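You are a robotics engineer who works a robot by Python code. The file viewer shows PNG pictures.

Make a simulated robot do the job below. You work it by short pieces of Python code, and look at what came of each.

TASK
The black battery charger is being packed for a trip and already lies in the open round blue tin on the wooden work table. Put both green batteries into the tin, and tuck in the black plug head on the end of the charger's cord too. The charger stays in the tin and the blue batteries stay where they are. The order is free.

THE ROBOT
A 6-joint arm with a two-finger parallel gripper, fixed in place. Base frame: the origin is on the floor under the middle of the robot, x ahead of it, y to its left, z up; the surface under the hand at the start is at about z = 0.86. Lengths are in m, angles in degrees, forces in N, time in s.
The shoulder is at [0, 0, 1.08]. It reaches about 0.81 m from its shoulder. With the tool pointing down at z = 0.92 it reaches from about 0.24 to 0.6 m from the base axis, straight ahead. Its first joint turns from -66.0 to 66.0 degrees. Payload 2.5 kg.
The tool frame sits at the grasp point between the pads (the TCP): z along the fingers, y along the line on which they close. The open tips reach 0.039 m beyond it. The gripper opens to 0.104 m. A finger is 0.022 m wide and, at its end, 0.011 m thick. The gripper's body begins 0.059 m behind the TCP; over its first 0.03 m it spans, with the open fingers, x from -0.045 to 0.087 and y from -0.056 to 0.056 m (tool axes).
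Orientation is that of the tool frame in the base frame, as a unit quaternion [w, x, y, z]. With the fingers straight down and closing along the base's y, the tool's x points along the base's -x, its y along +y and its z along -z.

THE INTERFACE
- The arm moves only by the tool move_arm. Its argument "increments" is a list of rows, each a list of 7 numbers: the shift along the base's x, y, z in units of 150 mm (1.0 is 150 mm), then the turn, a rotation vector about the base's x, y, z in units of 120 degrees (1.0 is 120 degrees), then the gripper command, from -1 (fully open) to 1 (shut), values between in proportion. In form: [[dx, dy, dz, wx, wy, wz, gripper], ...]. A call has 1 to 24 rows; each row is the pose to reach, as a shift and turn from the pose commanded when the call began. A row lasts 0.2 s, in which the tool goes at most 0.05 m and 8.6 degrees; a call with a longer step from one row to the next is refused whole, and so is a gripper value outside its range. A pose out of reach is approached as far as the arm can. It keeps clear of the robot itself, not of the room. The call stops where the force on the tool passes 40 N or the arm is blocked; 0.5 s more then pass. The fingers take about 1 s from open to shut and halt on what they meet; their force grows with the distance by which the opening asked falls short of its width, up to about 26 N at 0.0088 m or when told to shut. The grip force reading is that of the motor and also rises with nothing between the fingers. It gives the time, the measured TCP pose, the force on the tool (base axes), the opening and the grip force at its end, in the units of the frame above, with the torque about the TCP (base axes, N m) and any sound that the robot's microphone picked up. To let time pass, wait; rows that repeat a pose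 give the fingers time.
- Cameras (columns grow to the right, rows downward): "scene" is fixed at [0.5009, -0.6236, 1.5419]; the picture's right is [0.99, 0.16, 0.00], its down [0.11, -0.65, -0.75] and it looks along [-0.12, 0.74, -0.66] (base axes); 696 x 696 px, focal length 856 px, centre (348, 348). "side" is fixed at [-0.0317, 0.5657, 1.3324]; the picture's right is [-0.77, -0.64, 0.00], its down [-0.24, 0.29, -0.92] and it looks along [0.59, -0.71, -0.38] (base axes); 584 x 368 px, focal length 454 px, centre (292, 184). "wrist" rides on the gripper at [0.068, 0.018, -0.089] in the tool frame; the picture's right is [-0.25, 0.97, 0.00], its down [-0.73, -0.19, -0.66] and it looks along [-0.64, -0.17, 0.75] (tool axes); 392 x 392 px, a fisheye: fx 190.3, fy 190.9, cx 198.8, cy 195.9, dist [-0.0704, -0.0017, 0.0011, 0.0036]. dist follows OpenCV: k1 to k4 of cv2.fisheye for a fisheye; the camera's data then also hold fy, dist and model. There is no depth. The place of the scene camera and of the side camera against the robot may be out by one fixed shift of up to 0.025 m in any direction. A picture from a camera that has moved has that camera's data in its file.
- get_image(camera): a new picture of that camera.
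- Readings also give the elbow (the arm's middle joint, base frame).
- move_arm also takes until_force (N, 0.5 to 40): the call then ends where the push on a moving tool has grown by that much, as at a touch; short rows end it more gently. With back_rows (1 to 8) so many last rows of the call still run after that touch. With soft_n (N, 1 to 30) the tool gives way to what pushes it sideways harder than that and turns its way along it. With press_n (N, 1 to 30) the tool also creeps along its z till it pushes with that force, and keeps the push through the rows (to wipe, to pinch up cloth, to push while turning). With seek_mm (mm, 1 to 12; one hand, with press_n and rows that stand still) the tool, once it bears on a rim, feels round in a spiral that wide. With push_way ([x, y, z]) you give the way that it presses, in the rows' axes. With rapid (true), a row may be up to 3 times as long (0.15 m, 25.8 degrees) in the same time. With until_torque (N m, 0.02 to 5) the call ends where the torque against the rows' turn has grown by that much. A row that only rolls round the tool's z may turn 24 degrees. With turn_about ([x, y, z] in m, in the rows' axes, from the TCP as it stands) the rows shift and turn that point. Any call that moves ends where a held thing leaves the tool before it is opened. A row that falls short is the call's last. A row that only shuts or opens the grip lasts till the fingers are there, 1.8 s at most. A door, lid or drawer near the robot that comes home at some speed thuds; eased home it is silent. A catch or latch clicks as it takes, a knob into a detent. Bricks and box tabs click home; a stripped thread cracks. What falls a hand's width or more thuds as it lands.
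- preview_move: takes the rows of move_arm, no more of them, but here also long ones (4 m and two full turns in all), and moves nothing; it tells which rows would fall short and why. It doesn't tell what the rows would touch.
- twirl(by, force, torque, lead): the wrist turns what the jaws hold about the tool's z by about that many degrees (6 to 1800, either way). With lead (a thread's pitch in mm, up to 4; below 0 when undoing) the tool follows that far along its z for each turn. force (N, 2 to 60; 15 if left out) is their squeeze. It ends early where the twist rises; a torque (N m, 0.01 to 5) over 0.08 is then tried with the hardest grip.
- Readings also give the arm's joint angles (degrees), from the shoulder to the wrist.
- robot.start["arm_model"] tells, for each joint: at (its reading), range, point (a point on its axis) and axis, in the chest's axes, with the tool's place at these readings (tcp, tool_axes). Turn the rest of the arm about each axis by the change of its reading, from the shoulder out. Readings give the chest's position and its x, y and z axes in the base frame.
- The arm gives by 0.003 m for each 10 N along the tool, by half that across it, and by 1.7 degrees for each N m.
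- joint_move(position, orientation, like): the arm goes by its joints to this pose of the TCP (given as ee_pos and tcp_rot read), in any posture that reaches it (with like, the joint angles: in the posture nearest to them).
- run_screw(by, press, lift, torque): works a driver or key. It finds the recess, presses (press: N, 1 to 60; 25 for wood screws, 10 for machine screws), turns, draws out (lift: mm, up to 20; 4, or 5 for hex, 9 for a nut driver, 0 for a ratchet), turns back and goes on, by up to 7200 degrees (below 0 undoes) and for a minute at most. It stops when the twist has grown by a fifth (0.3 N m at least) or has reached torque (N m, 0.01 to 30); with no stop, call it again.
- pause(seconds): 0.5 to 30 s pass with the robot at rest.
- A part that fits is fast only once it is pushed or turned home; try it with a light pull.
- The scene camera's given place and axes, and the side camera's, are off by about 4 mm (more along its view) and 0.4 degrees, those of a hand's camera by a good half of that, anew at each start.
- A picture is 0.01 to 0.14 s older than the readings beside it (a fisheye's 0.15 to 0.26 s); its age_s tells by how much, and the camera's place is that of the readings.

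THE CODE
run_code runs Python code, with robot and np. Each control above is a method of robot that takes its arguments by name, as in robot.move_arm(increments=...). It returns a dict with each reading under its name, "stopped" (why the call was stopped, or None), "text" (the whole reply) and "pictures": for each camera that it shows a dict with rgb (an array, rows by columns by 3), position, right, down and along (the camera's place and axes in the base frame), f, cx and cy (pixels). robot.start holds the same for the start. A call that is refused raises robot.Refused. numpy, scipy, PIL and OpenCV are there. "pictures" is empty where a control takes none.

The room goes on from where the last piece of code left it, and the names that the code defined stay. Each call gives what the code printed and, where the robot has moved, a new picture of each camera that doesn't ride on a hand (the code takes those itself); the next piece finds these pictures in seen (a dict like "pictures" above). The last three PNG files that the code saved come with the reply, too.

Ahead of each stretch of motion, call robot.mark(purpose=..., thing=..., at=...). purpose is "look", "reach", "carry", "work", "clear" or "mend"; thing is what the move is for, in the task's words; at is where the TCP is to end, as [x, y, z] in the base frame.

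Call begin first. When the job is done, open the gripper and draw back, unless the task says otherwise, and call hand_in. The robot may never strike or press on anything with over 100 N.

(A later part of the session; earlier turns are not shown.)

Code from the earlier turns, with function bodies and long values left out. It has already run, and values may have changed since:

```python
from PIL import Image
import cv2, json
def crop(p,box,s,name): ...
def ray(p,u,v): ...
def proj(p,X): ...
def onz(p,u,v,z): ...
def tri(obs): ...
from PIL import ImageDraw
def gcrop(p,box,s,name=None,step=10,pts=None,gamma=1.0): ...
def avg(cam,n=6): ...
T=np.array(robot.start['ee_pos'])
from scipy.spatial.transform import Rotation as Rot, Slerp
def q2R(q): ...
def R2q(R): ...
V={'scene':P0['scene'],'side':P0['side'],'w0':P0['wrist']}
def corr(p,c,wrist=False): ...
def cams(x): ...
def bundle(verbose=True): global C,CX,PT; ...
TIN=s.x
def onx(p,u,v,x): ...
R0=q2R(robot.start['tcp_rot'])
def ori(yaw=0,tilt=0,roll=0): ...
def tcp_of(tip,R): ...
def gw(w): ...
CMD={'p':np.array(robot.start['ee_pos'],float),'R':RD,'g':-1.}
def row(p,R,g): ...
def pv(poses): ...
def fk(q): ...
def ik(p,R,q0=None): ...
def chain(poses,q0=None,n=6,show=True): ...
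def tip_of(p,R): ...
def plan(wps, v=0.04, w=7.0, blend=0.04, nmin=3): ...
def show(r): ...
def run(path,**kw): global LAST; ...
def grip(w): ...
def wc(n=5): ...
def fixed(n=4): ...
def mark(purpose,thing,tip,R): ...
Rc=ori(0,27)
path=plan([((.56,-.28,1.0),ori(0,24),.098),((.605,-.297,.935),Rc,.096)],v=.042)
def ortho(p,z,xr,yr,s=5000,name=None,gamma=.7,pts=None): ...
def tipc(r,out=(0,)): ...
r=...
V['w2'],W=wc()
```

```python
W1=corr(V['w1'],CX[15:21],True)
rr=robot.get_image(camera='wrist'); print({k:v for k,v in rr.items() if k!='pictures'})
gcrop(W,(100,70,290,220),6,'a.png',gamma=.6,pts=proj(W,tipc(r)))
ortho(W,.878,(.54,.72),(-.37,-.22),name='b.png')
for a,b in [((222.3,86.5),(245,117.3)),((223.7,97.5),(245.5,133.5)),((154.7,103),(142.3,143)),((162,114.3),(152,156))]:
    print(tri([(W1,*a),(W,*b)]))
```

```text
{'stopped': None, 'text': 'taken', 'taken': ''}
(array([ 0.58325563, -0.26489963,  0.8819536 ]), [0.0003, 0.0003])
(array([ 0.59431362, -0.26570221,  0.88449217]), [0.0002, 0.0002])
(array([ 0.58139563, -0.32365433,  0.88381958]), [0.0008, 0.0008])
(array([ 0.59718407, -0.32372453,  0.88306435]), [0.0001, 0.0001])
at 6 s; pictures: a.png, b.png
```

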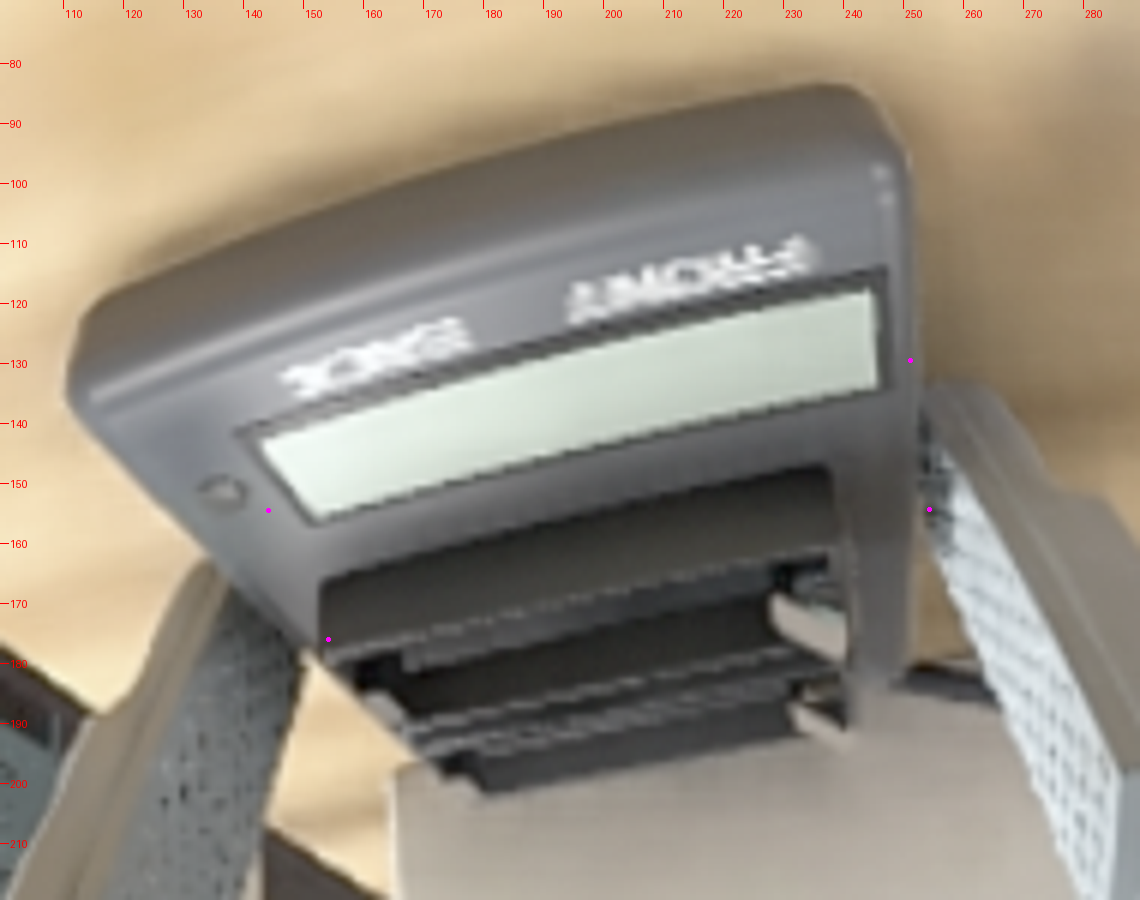

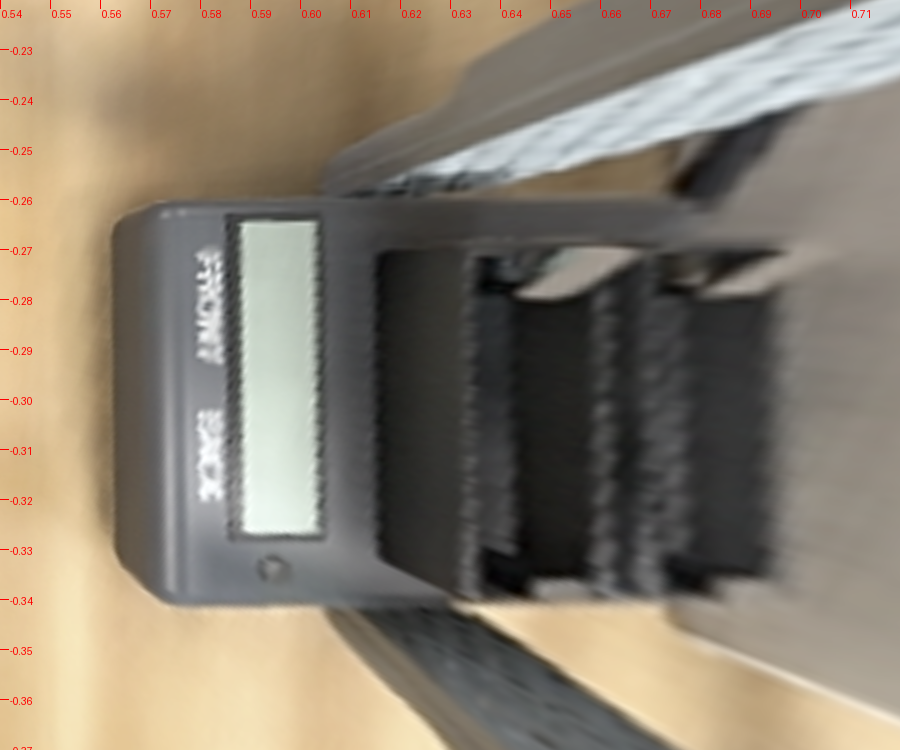

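```python
raw,W3=wc()
print(np.abs(W3['rgb'].astype(int)-W['rgb']).max(2).mean(), raw['position'],V['w2']['position'])
gcrop(W3,(100,70,290,220),6,'a.png',gamma=.6,pts=proj(W3,tipc(r)))
Sc,Sd=fixed()
gcrop(Sd,(265,130,355,200),11,'b.png',gamma=.6,pts=proj(Sd,tipc(r)))
```

```text
0.7077129321116201 [ 0.509  -0.283   0.9504] [ 0.509  -0.283   0.9504]
at 6 s; pictures: a.png, b.png
```

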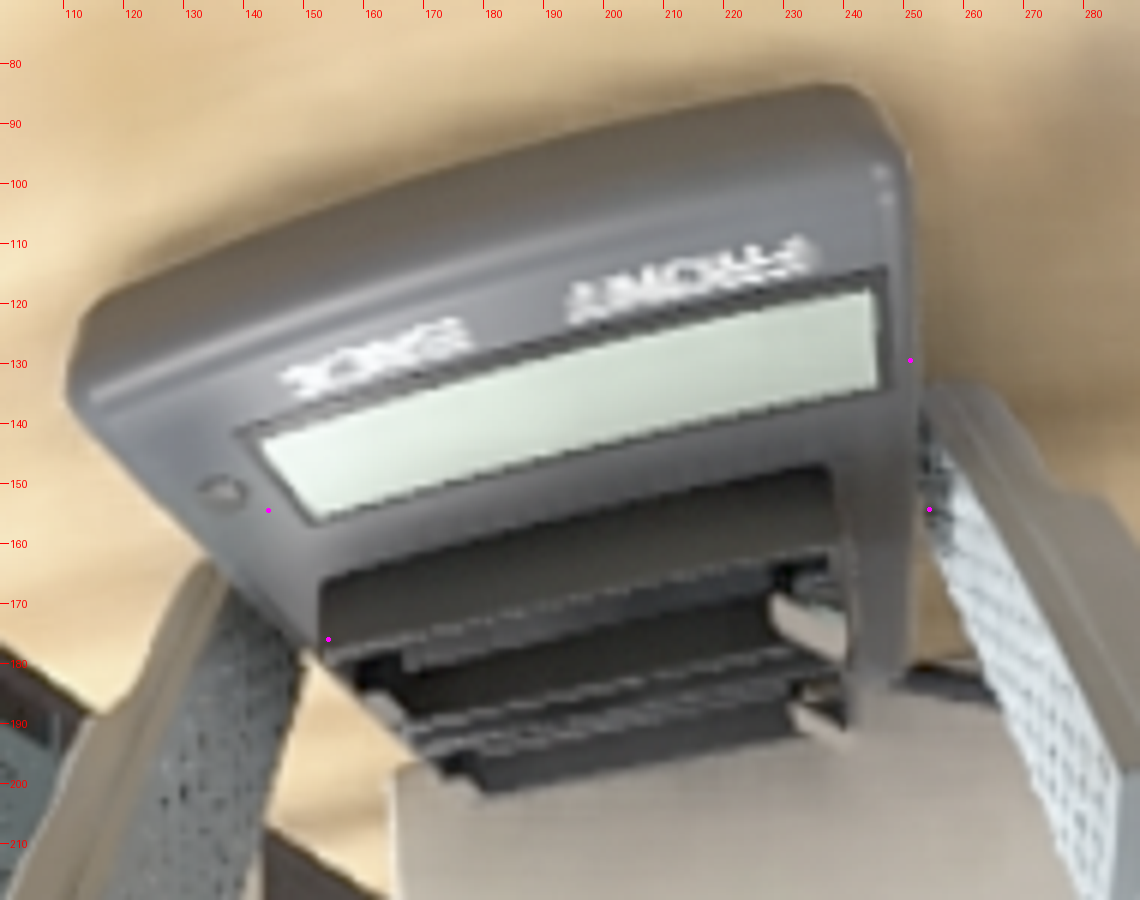

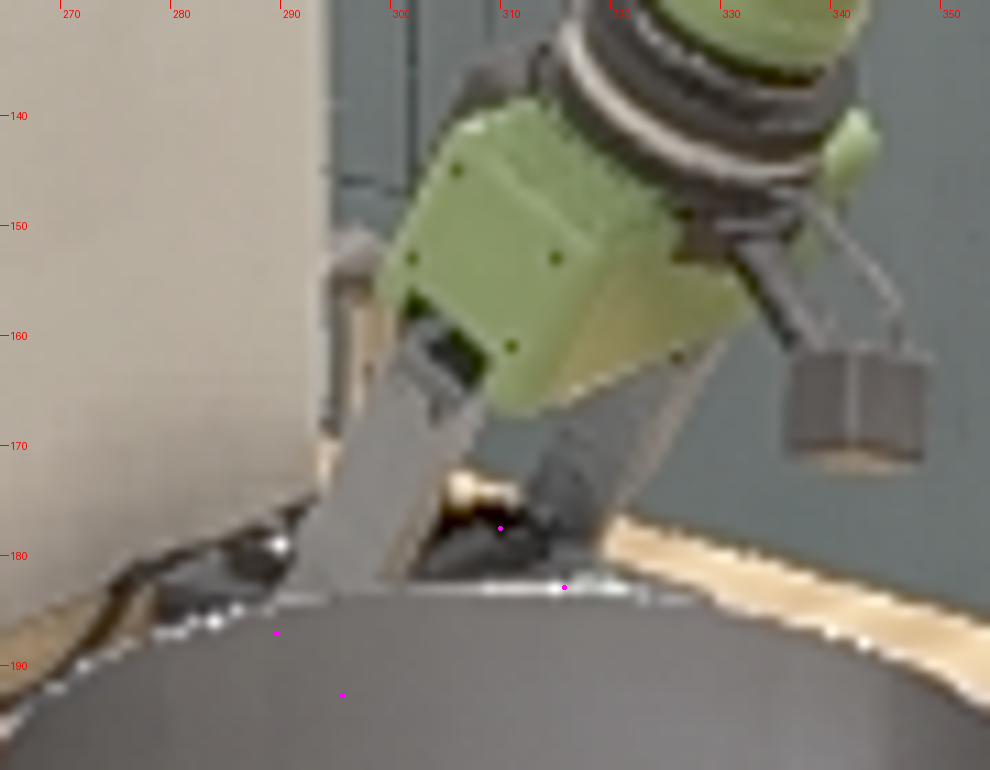

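```python
ims=[gcrop(V[k],(245,120,350,250),4,gamma=.8) for k in('w0','w1','w2')]
im=Image.new('RGB',(420*3,520));[im.paste(a,(420*i,0)) for i,a in enumerate(ims)];im.save('a.png')
ims=[gcrop(V[k],(70,150,160,270),5,gamma=.6) for k in('w0','w1','w2')]
im=Image.new('RGB',(450*3,600));[im.paste(a,(450*i,0)) for i,a in enumerate(ims)];im.save('b.png')
```

```text
at 6 s; pictures: a.png, b.png
```

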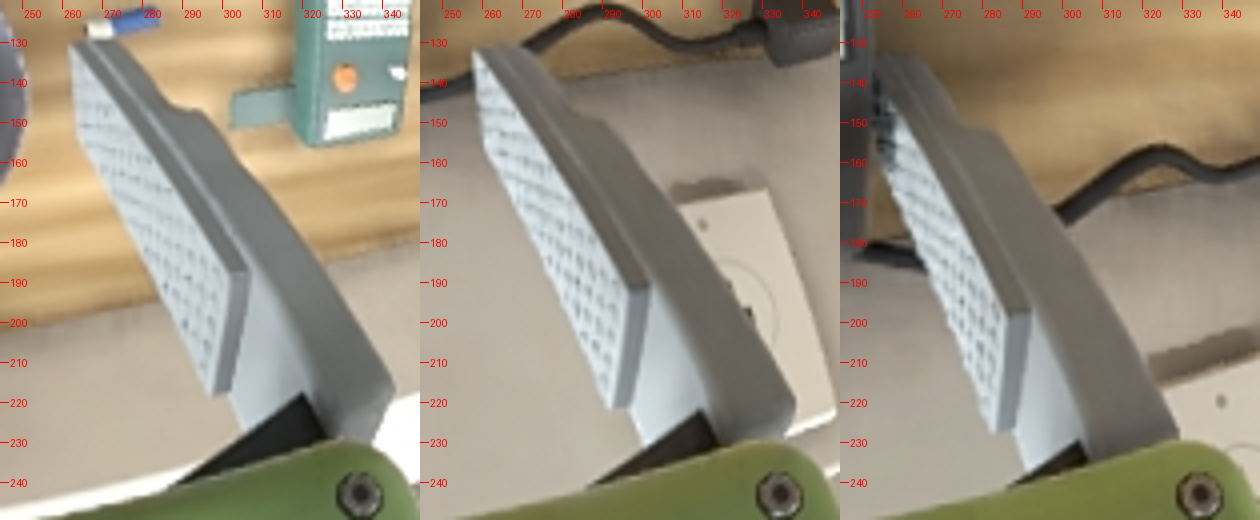

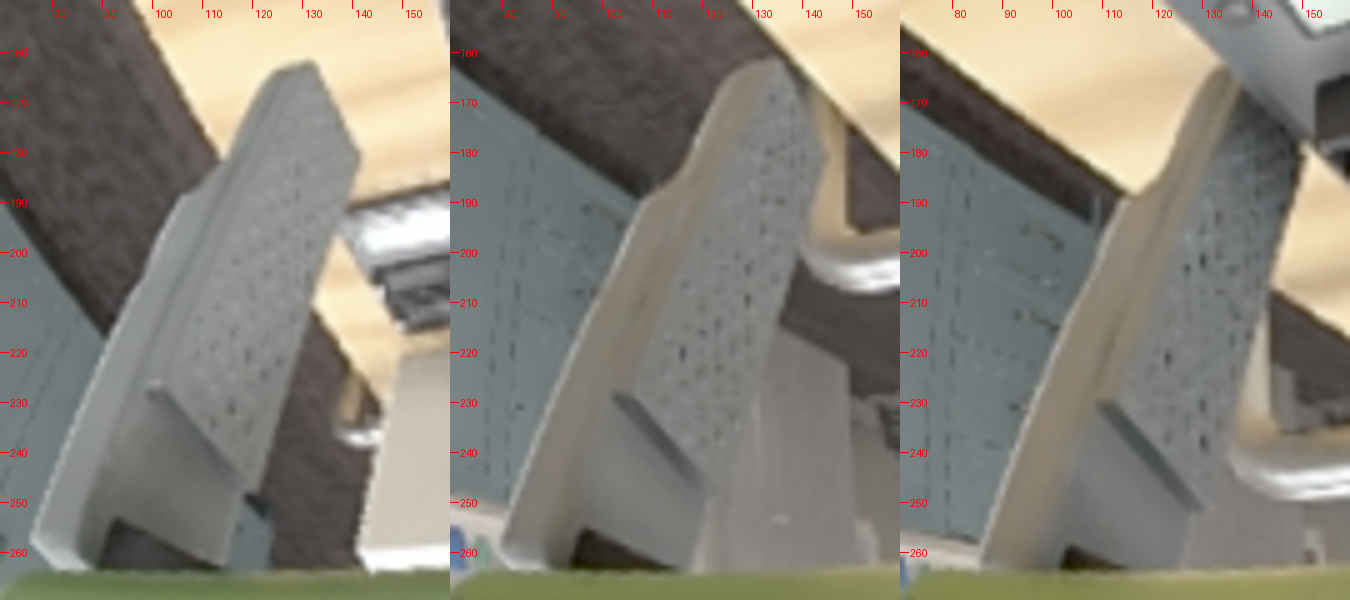

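```python
def toolpt(u,v,x):
    o,d=ray(C['w0'],u,v); o=R0.inv().apply(o-T); d=R0.inv().apply(d); return o+d*(x-o[0])/d[0]
for w,f in [(.1039,[(302,187,.011),(297.3,218,-.011),(261.7,131,.011),(101.5,226.3,.011),(141.7,181,-.011)]),
            (.0968,[(297,191.7,.011),(292,221.5,-.011),(257.5,132.5,.011),(105.3,228,.011),(145,180.5,-.011)]),
            (.0852,[(286.8,198,.011),(282,227.5,-.011),(252,135,.011),(112.5,229.7,.011),(150.3,180,-.011)])]:
    print(w,[toolpt(*a)[1:].round(4) for a in f])
```

```text
0.1039 [array([ 0.0506, -0.0294]), array([ 0.051, -0.029]), array([0.0497, 0.0356]), array([-0.0519, -0.0304]), array([-0.0535,  0.0388])]
0.0968 [array([ 0.047 , -0.0316]), array([ 0.0473, -0.0304]), array([0.046 , 0.0341]), array([-0.0482, -0.0321]), array([-0.05  ,  0.0383])]
0.0852 [array([ 0.0409, -0.0339]), array([ 0.0407, -0.0326]), array([0.0411, 0.0314]), array([-0.0423, -0.034 ]), array([-0.0446,  0.0369])]
at 6 s; pictures: none, as the robot has not moved
```

```python
YAW=20; ex=np.array([np.cos(np.radians(YAW)),np.sin(np.radians(YAW)),0]); ey=np.array([-ex[1],ex[0],0])
TC=np.array([TIN[0],TIN[1],0]); tgt=TC+.009*ex-.006*ey; Rp=ori(YAW,27)
mark('carry','black battery charger',tgt+[0,0,.870],Rp)
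path=plan([((.615,-.294,.925),Rc,None),((.585,-.265,.985),ori(3,27),None),(tgt+[0,0,.98],Rp,None)],v=.028,blend=.03)
print(len(path)); print(np.array([p[0] for p in path]).round(3))
r=run(path)
V['w3'],W=wc()
gcrop(W,(0,0,392,392),2.8,'a.png',step=20,gamma=.8)
```

```text
15
[[ 0.627 -0.298  0.879]
 [ 0.622 -0.297  0.898]
 [ 0.614 -0.292  0.922]
 [ 0.605 -0.284  0.945]
 [ 0.595 -0.274  0.966]
 [ 0.582 -0.26   0.98 ]
 [ 0.568 -0.242  0.984]
 [ 0.552 -0.222  0.984]
 [ 0.536 -0.201  0.983]
 [ 0.521 -0.18   0.982]
 [ 0.505 -0.16   0.982]
 [ 0.489 -0.139  0.981]
 [ 0.475 -0.121  0.981]
 [ 0.466 -0.109  0.98 ]
 [ 0.462 -0.103  0.98 ]]
clock: 8.9
ee_pos: [0.4451, -0.1109, 1.0132]
tcp_rot: [0.23, -0.168, 0.958, 0.038]
force: [-0.6, 0.1, -1.7]
moment: [0.0, 0.04, -0.06]
opening: 0.0852
gripper_force: 25.9
joint angles: [21.7, 25.7, 0.0, 107.8, 27.0, 35.4, -79.5]
elbow: [0.1568, -0.0637, 1.3645]
joints allow a turn about the tool's z of: [250.0, -90.0]
chest position: [0.0004, -0.0, 1.0797]
chest axes: [[1.0, 0.0, 0.0], [0.0, 1.0, 0.0], [0.0, 0.0, 1.0]]
tip [ 0.4618 -0.105   0.9784] rot err [-0.26 -0.05 -0.17]
at 9 s; pictures: scene, side, a.png
```

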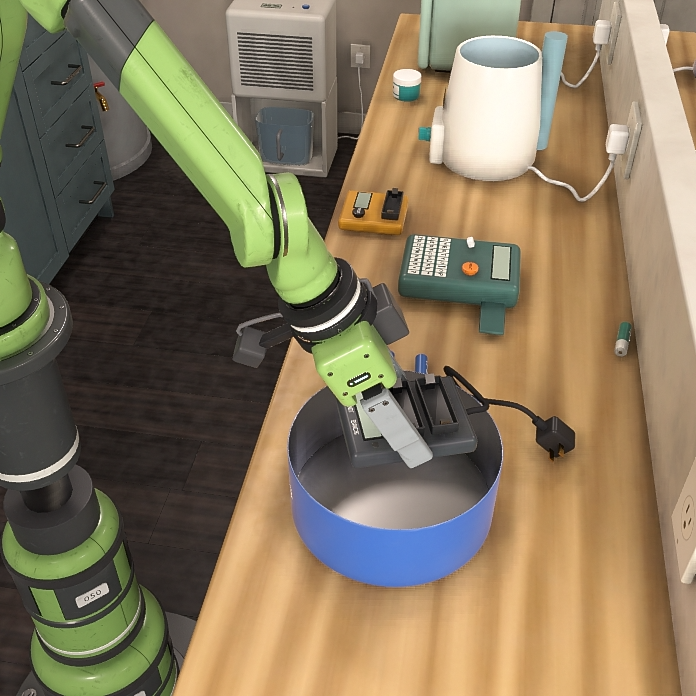

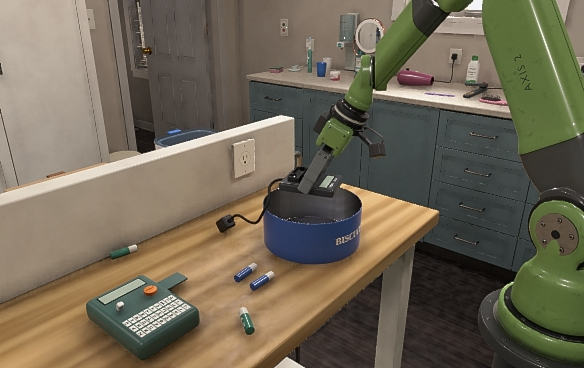

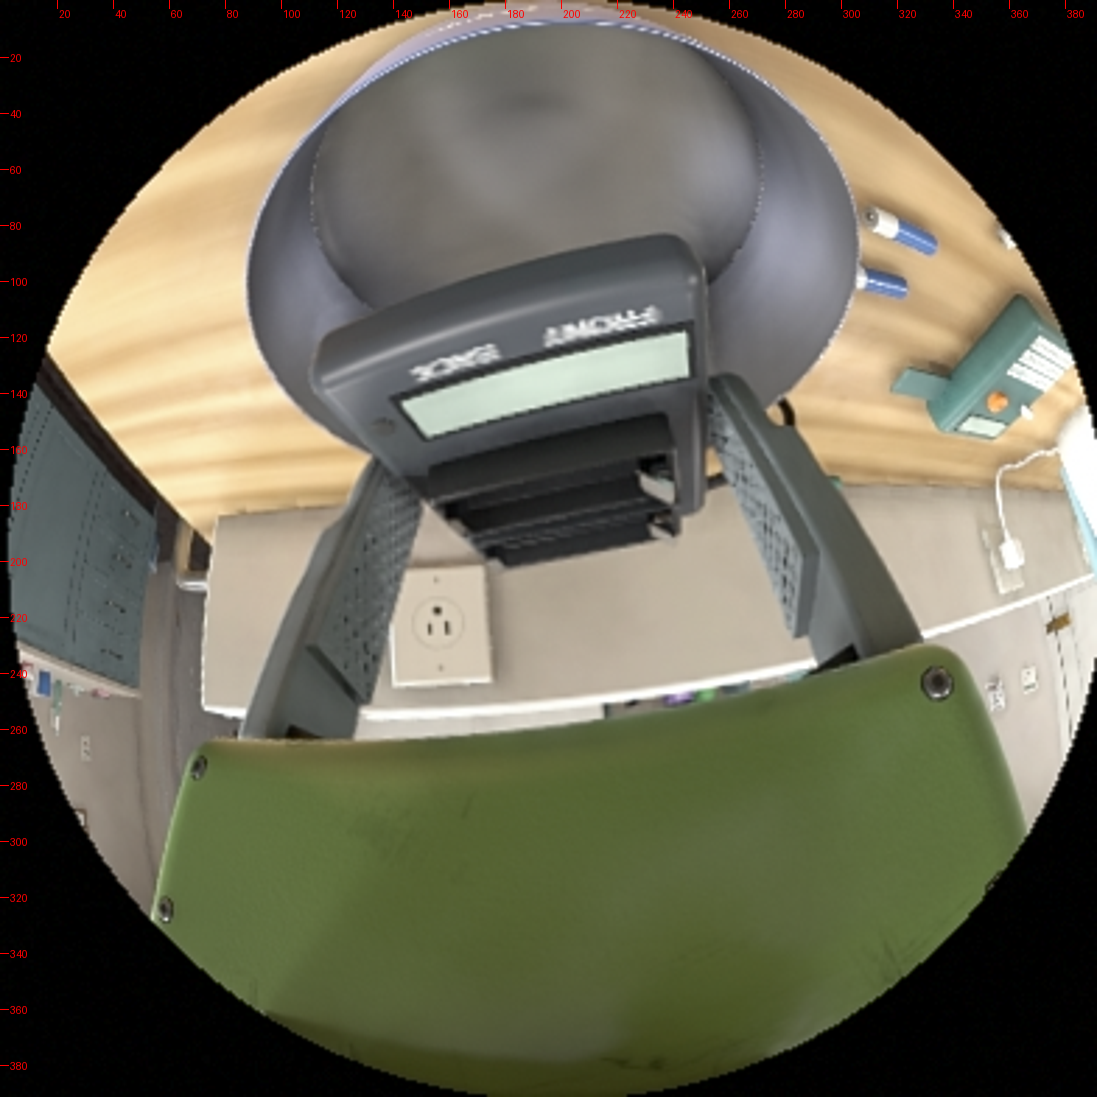

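```python
Sc,Sd=fixed()
gcrop(Sc,(330,340,600,500),4.3,'a.png',gamma=.7,pts=proj(Sc,tipc(r,(0,.011))))
gcrop(Sd,(205,125,395,270),6,'b.png',gamma=.7,pts=proj(Sd,tipc(r,(0,.011))))
circ=lambda z,rad=None:np.array([[TIN[0]+(rad or TIN[2])*np.cos(a),TIN[1]+(rad or TIN[2])*np.sin(a),z] for a in np.linspace(0,2*np.pi,48)])
ortho(W,TIN[3],(.33,.58),(-.22,.02),s=4000,name='c.png',pts=circ(TIN[3]))
print('plug',tri([(Sc,555.5,435),(Sd,226,222.5)]))
print('cam',tri([(Sc,250,348),(Sd,377,150)]),W['position'])
```

```text
plug (array([ 0.60641039, -0.00810229,  0.88174985]), [0.001, 0.001])
cam (array([ 0.33203764, -0.12969251,  1.06816003]), [0.0008, 0.0008]) [ 0.34364807 -0.12756141  1.06331922]
at 9 s; pictures: a.png, b.png, c.png
```

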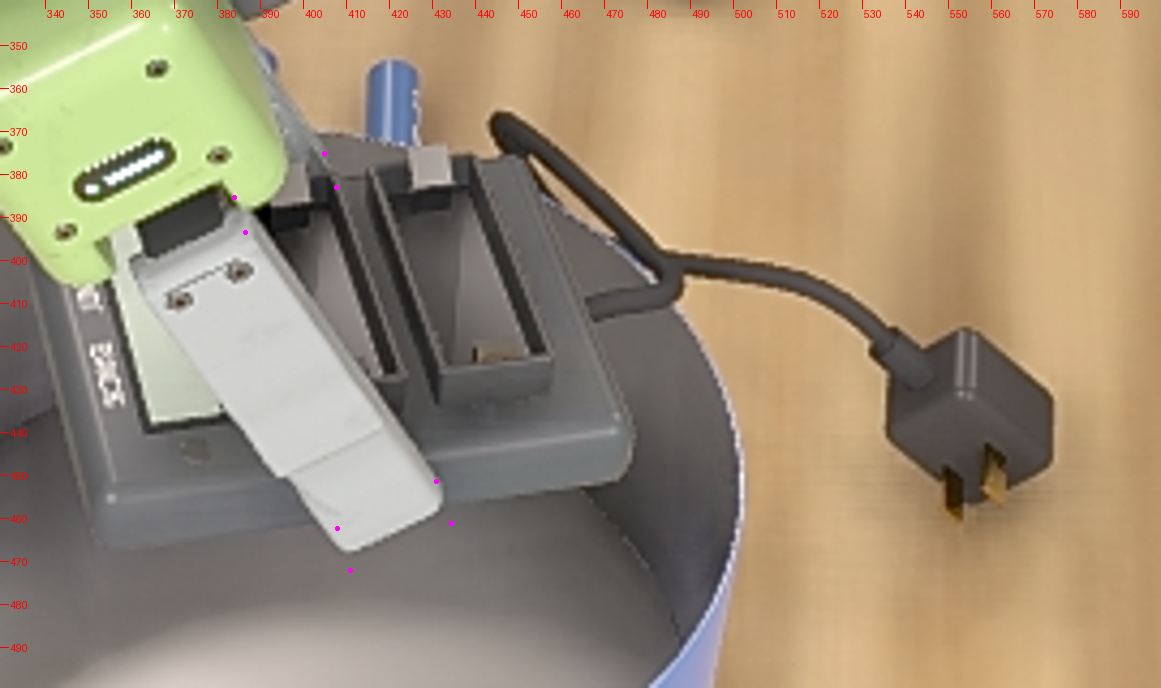

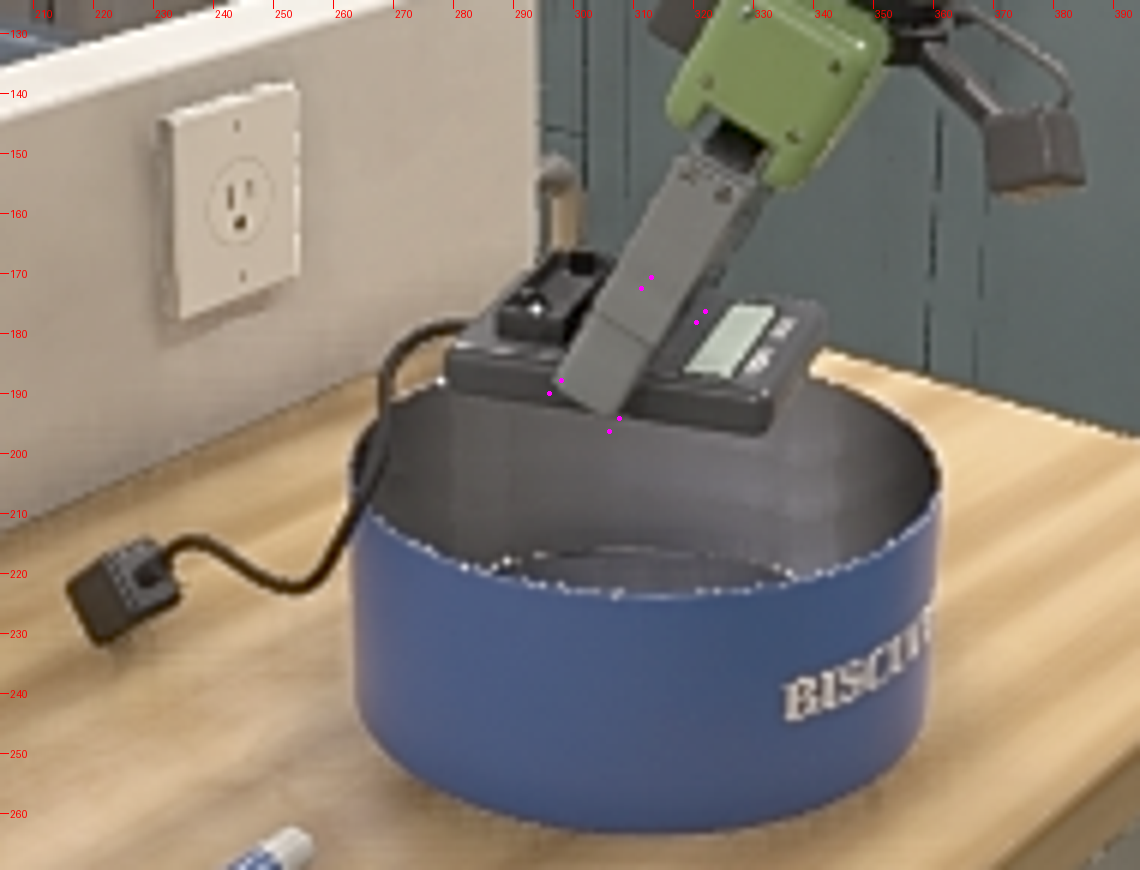

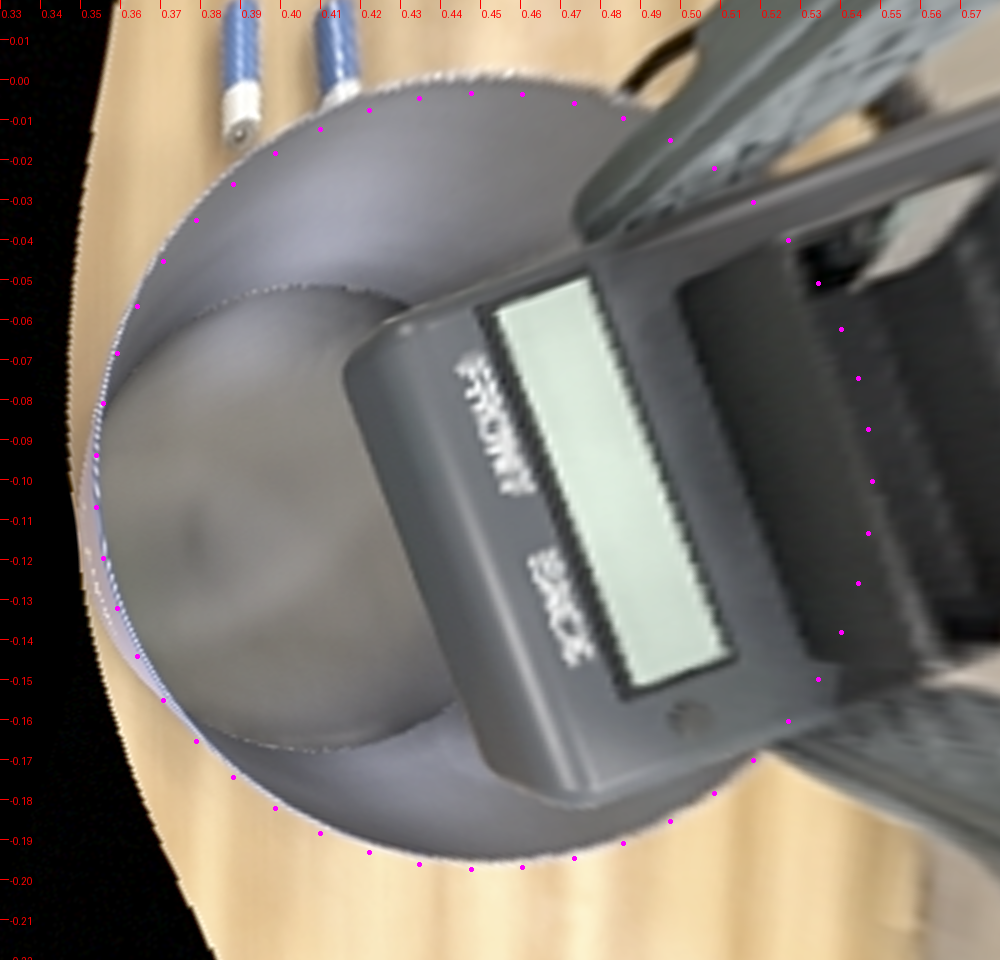

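```python
tgt=np.array([.4598,-.103,0])
mark('carry','black battery charger',tgt+[0,0,.870],Rp)
r=run(plan([(tgt+[0,0,.895],Rp,None)],v=.016))
V['w4'],W=wc(); Sc,Sd=fixed()
gcrop(Sc,(250,320,620,600),3,'a.png',gamma=.7,pts=proj(Sc,circ(TIN[3])),step=20)
gcrop(Sd,(205,125,395,270),6,'b.png',gamma=.7,pts=proj(Sd,circ(TIN[3])))
gcrop(W,(0,0,392,392),2.8,'c.png',step=20,gamma=.8,pts=proj(W,circ(TIN[3])))
```

```text
clock: 11.0
ee_pos: [0.4426, -0.1098, 0.9288]
tcp_rot: [0.231, -0.169, 0.957, 0.04]
force: [0.2, 0.8, -1.0]
moment: [0.06, -0.05, 0.0]
opening: 0.0852
gripper_force: 25.5
joint angles: [21.8, 36.1, 0.0, 112.5, 54.1, 23.7, -102.9]
elbow: [0.202, -0.0789, 1.3329]
joints allow a turn about the tool's z of: [270.0, -70.0]
chest position: [0.0004, -0.0, 1.0797]
chest axes: [[1.0, 0.0, 0.0], [0.0, 1.0, 0.0], [0.0, 0.0, 1.0]]
tip [ 0.4593 -0.1038  0.8941] rot err [-0.04 -0.15  0.01]
at 11 s; pictures: scene, side, a.png, b.png, c.png
```

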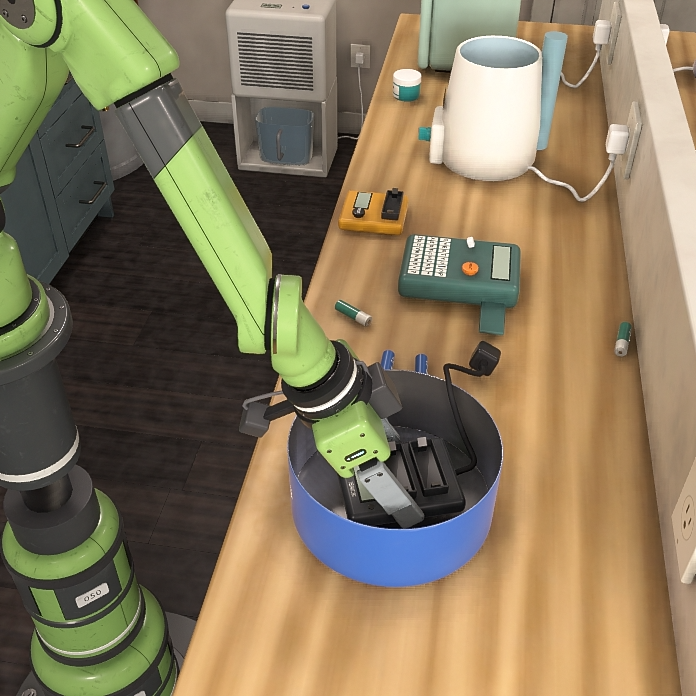

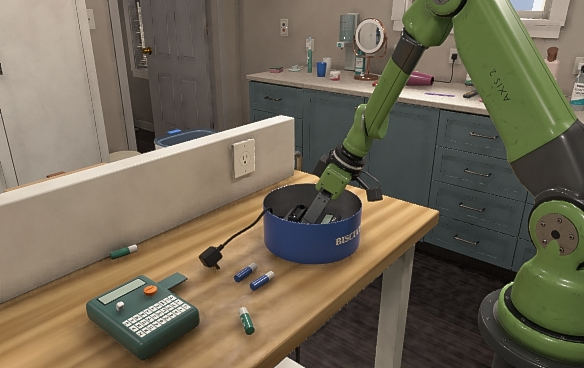

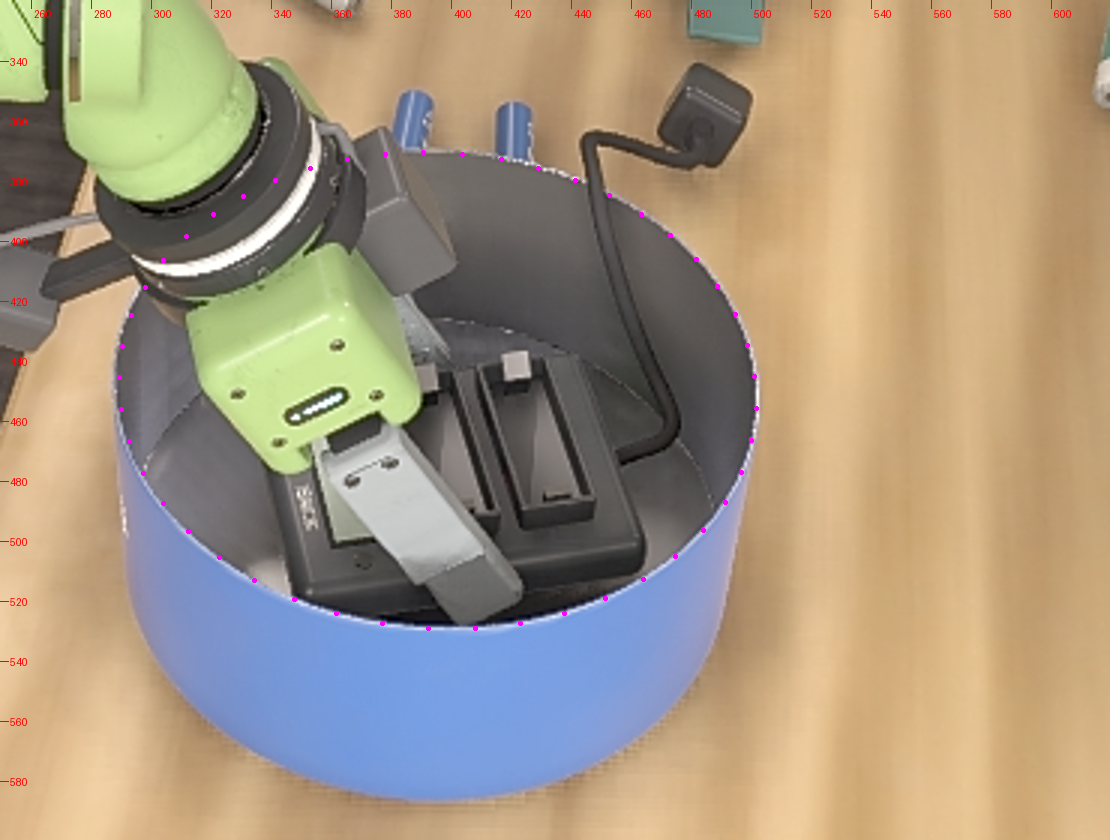

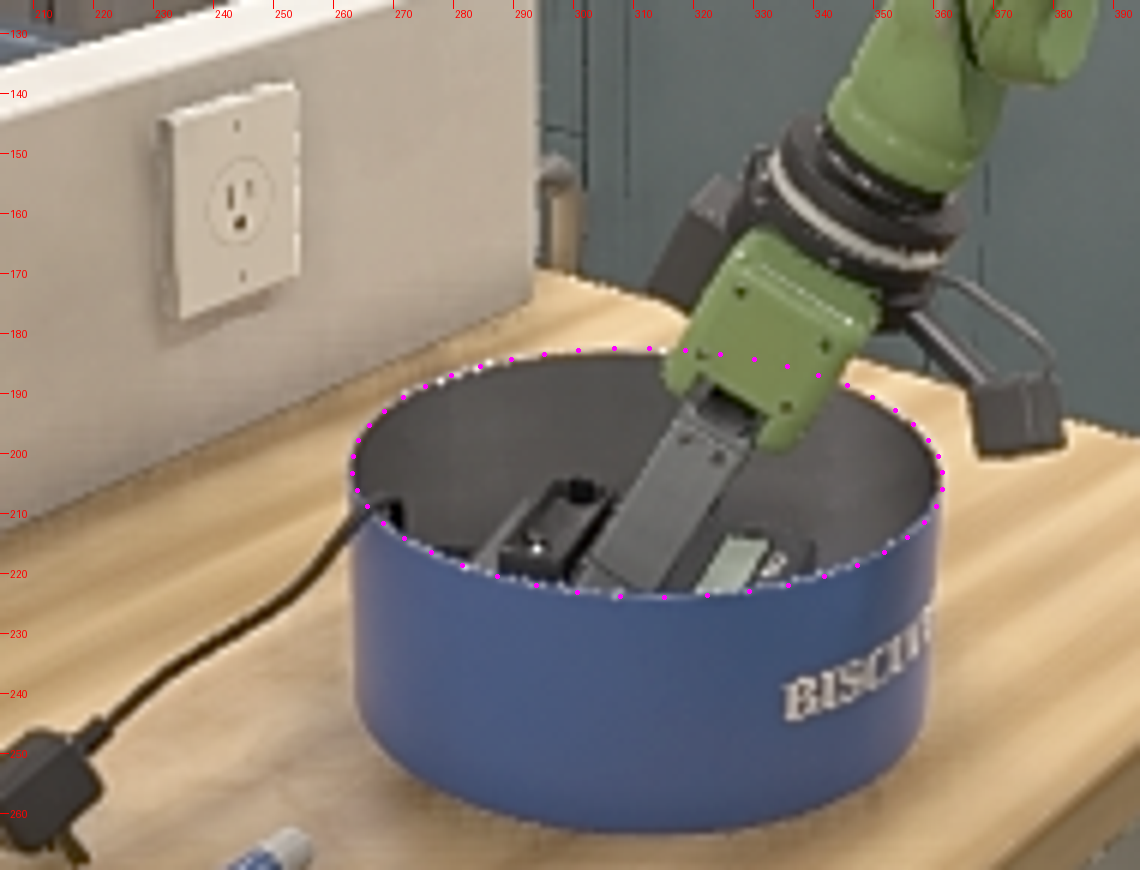

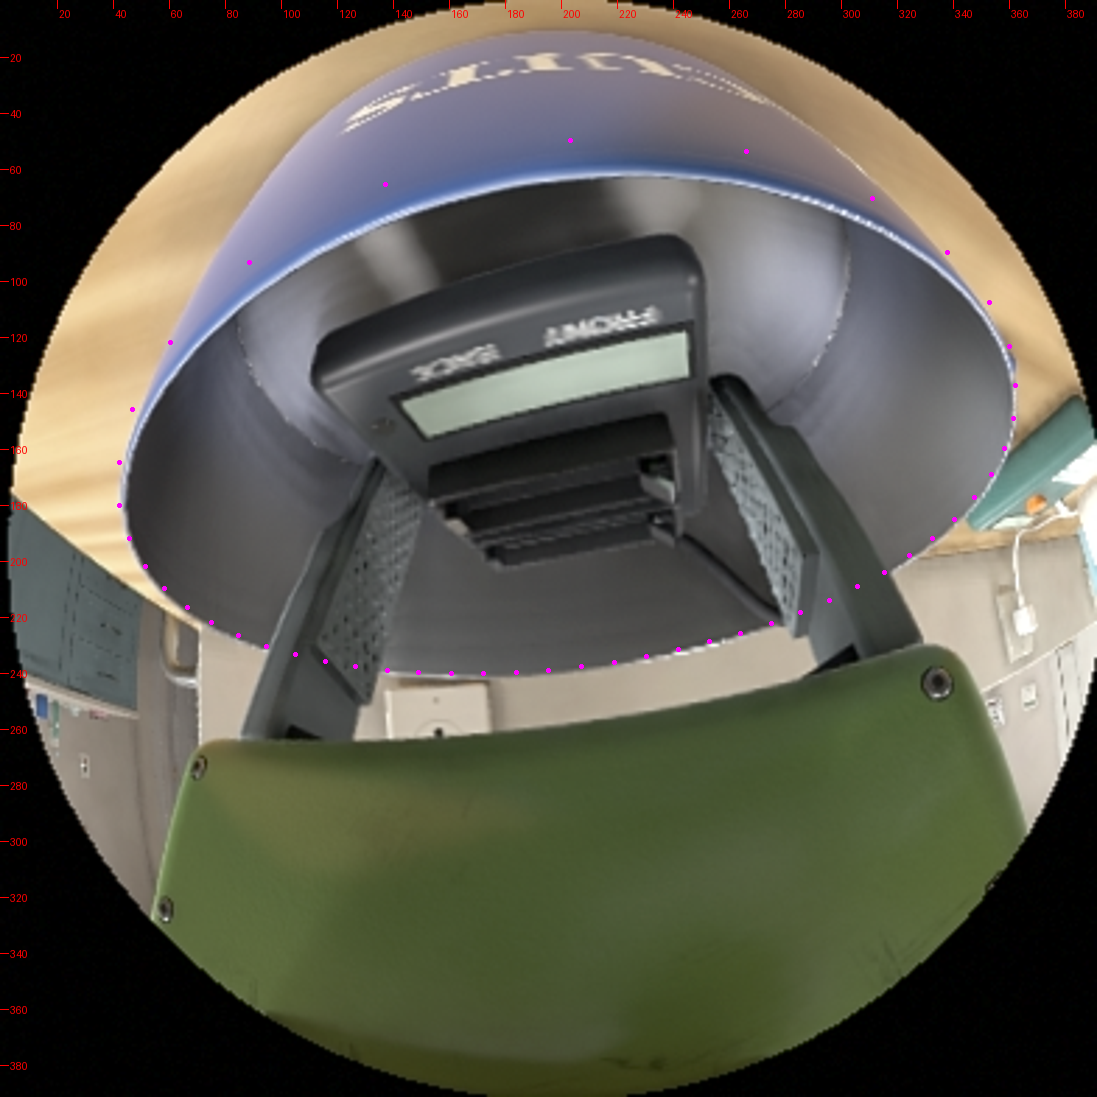

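```python
print('plug',tri([(Sc,484.5,358),(Sd,211,256.5)]))
print(PT['b2m'],PT['tab1'])
gcrop(Sd,(185,195,295,295),9,'b.png',gamma=.7)
gcrop(Sc,(400,325,520,400),9,'a.png',gamma=.7)
```

```text
plug (array([0.52966992, 0.09984633, 0.88045577]), [0.0006, 0.0006])
[0.45860046 0.10434343 0.86640366] [0.5218574  0.16062196 0.86902906]
at 11 s; pictures: b.png, a.png
```

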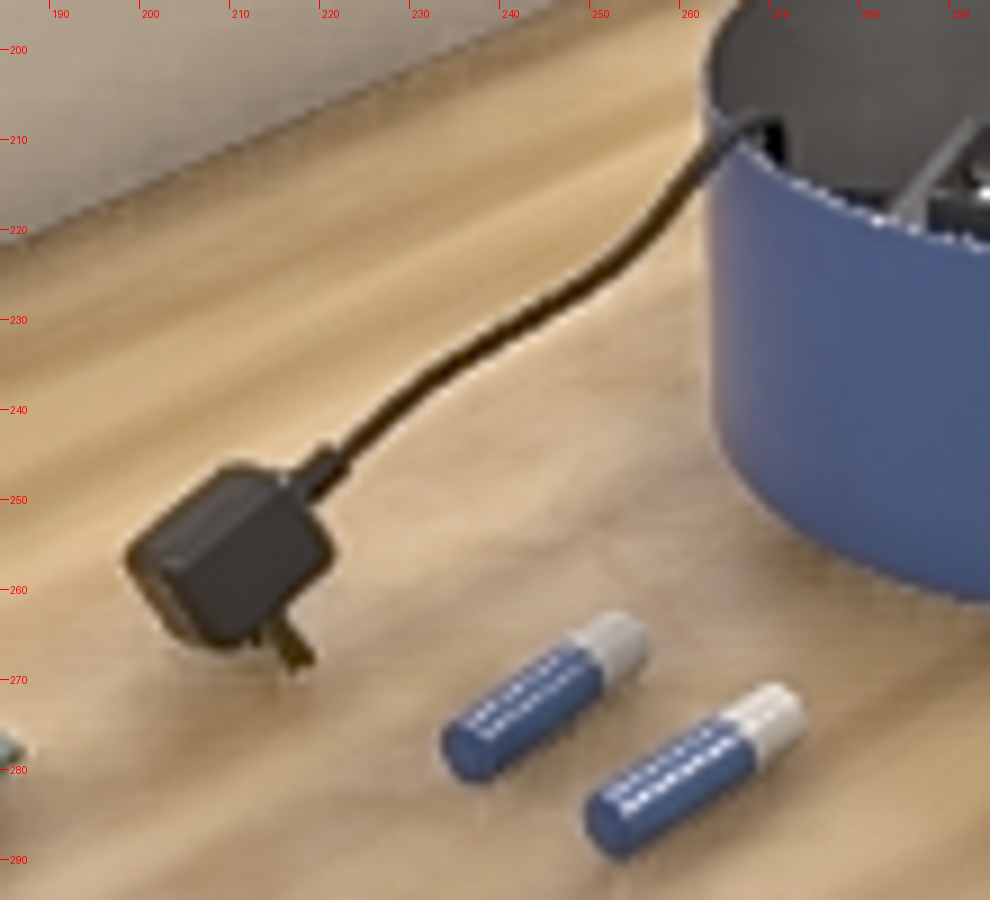

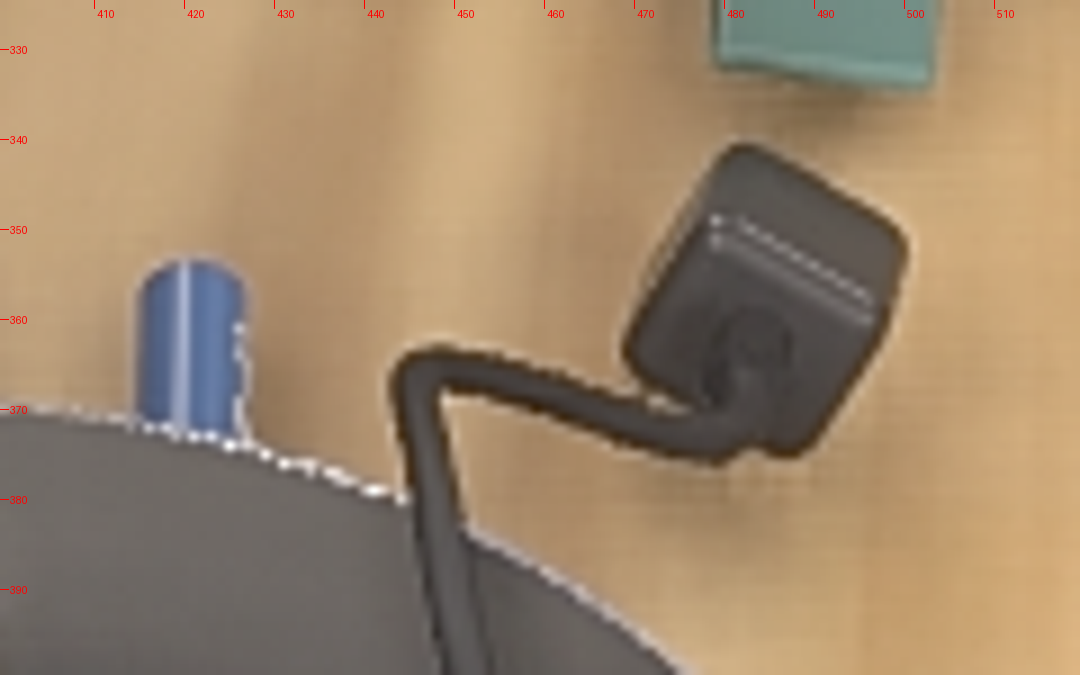

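```python
r=run(plan([(tgt+[0,0,.866],Rp,None)],v=.005),until_force=3.5)
V['w5'],W=wc(); Sc,Sd=fixed()
gcrop(Sc,(250,320,620,600),3,'a.png',gamma=.7,pts=proj(Sc,circ(TIN[3])),step=20)
gcrop(Sd,(185,145,395,290),5.5,'b.png',gamma=.7,pts=proj(Sd,circ(TIN[3])))
gcrop(W,(0,0,392,392),2.8,'c.png',step=20,gamma=.8)
```

```text
clock: 13.0
ee_pos: [0.4433, -0.109, 0.9066]
tcp_rot: [0.232, -0.168, 0.957, 0.041]
force: [-0.7, 0.1, -0.5]
moment: [0.1, -0.06, 0.04]
opening: 0.0852
gripper_force: 25.2
joint angles: [21.9, 39.5, 0.0, 112.7, 64.1, 22.0, -112.6]
elbow: [0.2159, -0.0855, 1.3168]
joints allow a turn about the tool's z of: [280.0, -60.0]
chest position: [0.0004, -0.0, 1.0797]
chest axes: [[1.0, 0.0, 0.0], [0.0, 1.0, 0.0], [0.0, 0.0, 1.0]]
stopped in row 8: the force on the tool changed by as much as was asked; the commanded pose now lies on the row's line, as far along as the tool got
tip [ 0.4601 -0.1029  0.8719] rot err [0. 0. 0.]
at 13 s; pictures: scene, side, a.png, b.png, c.png
```

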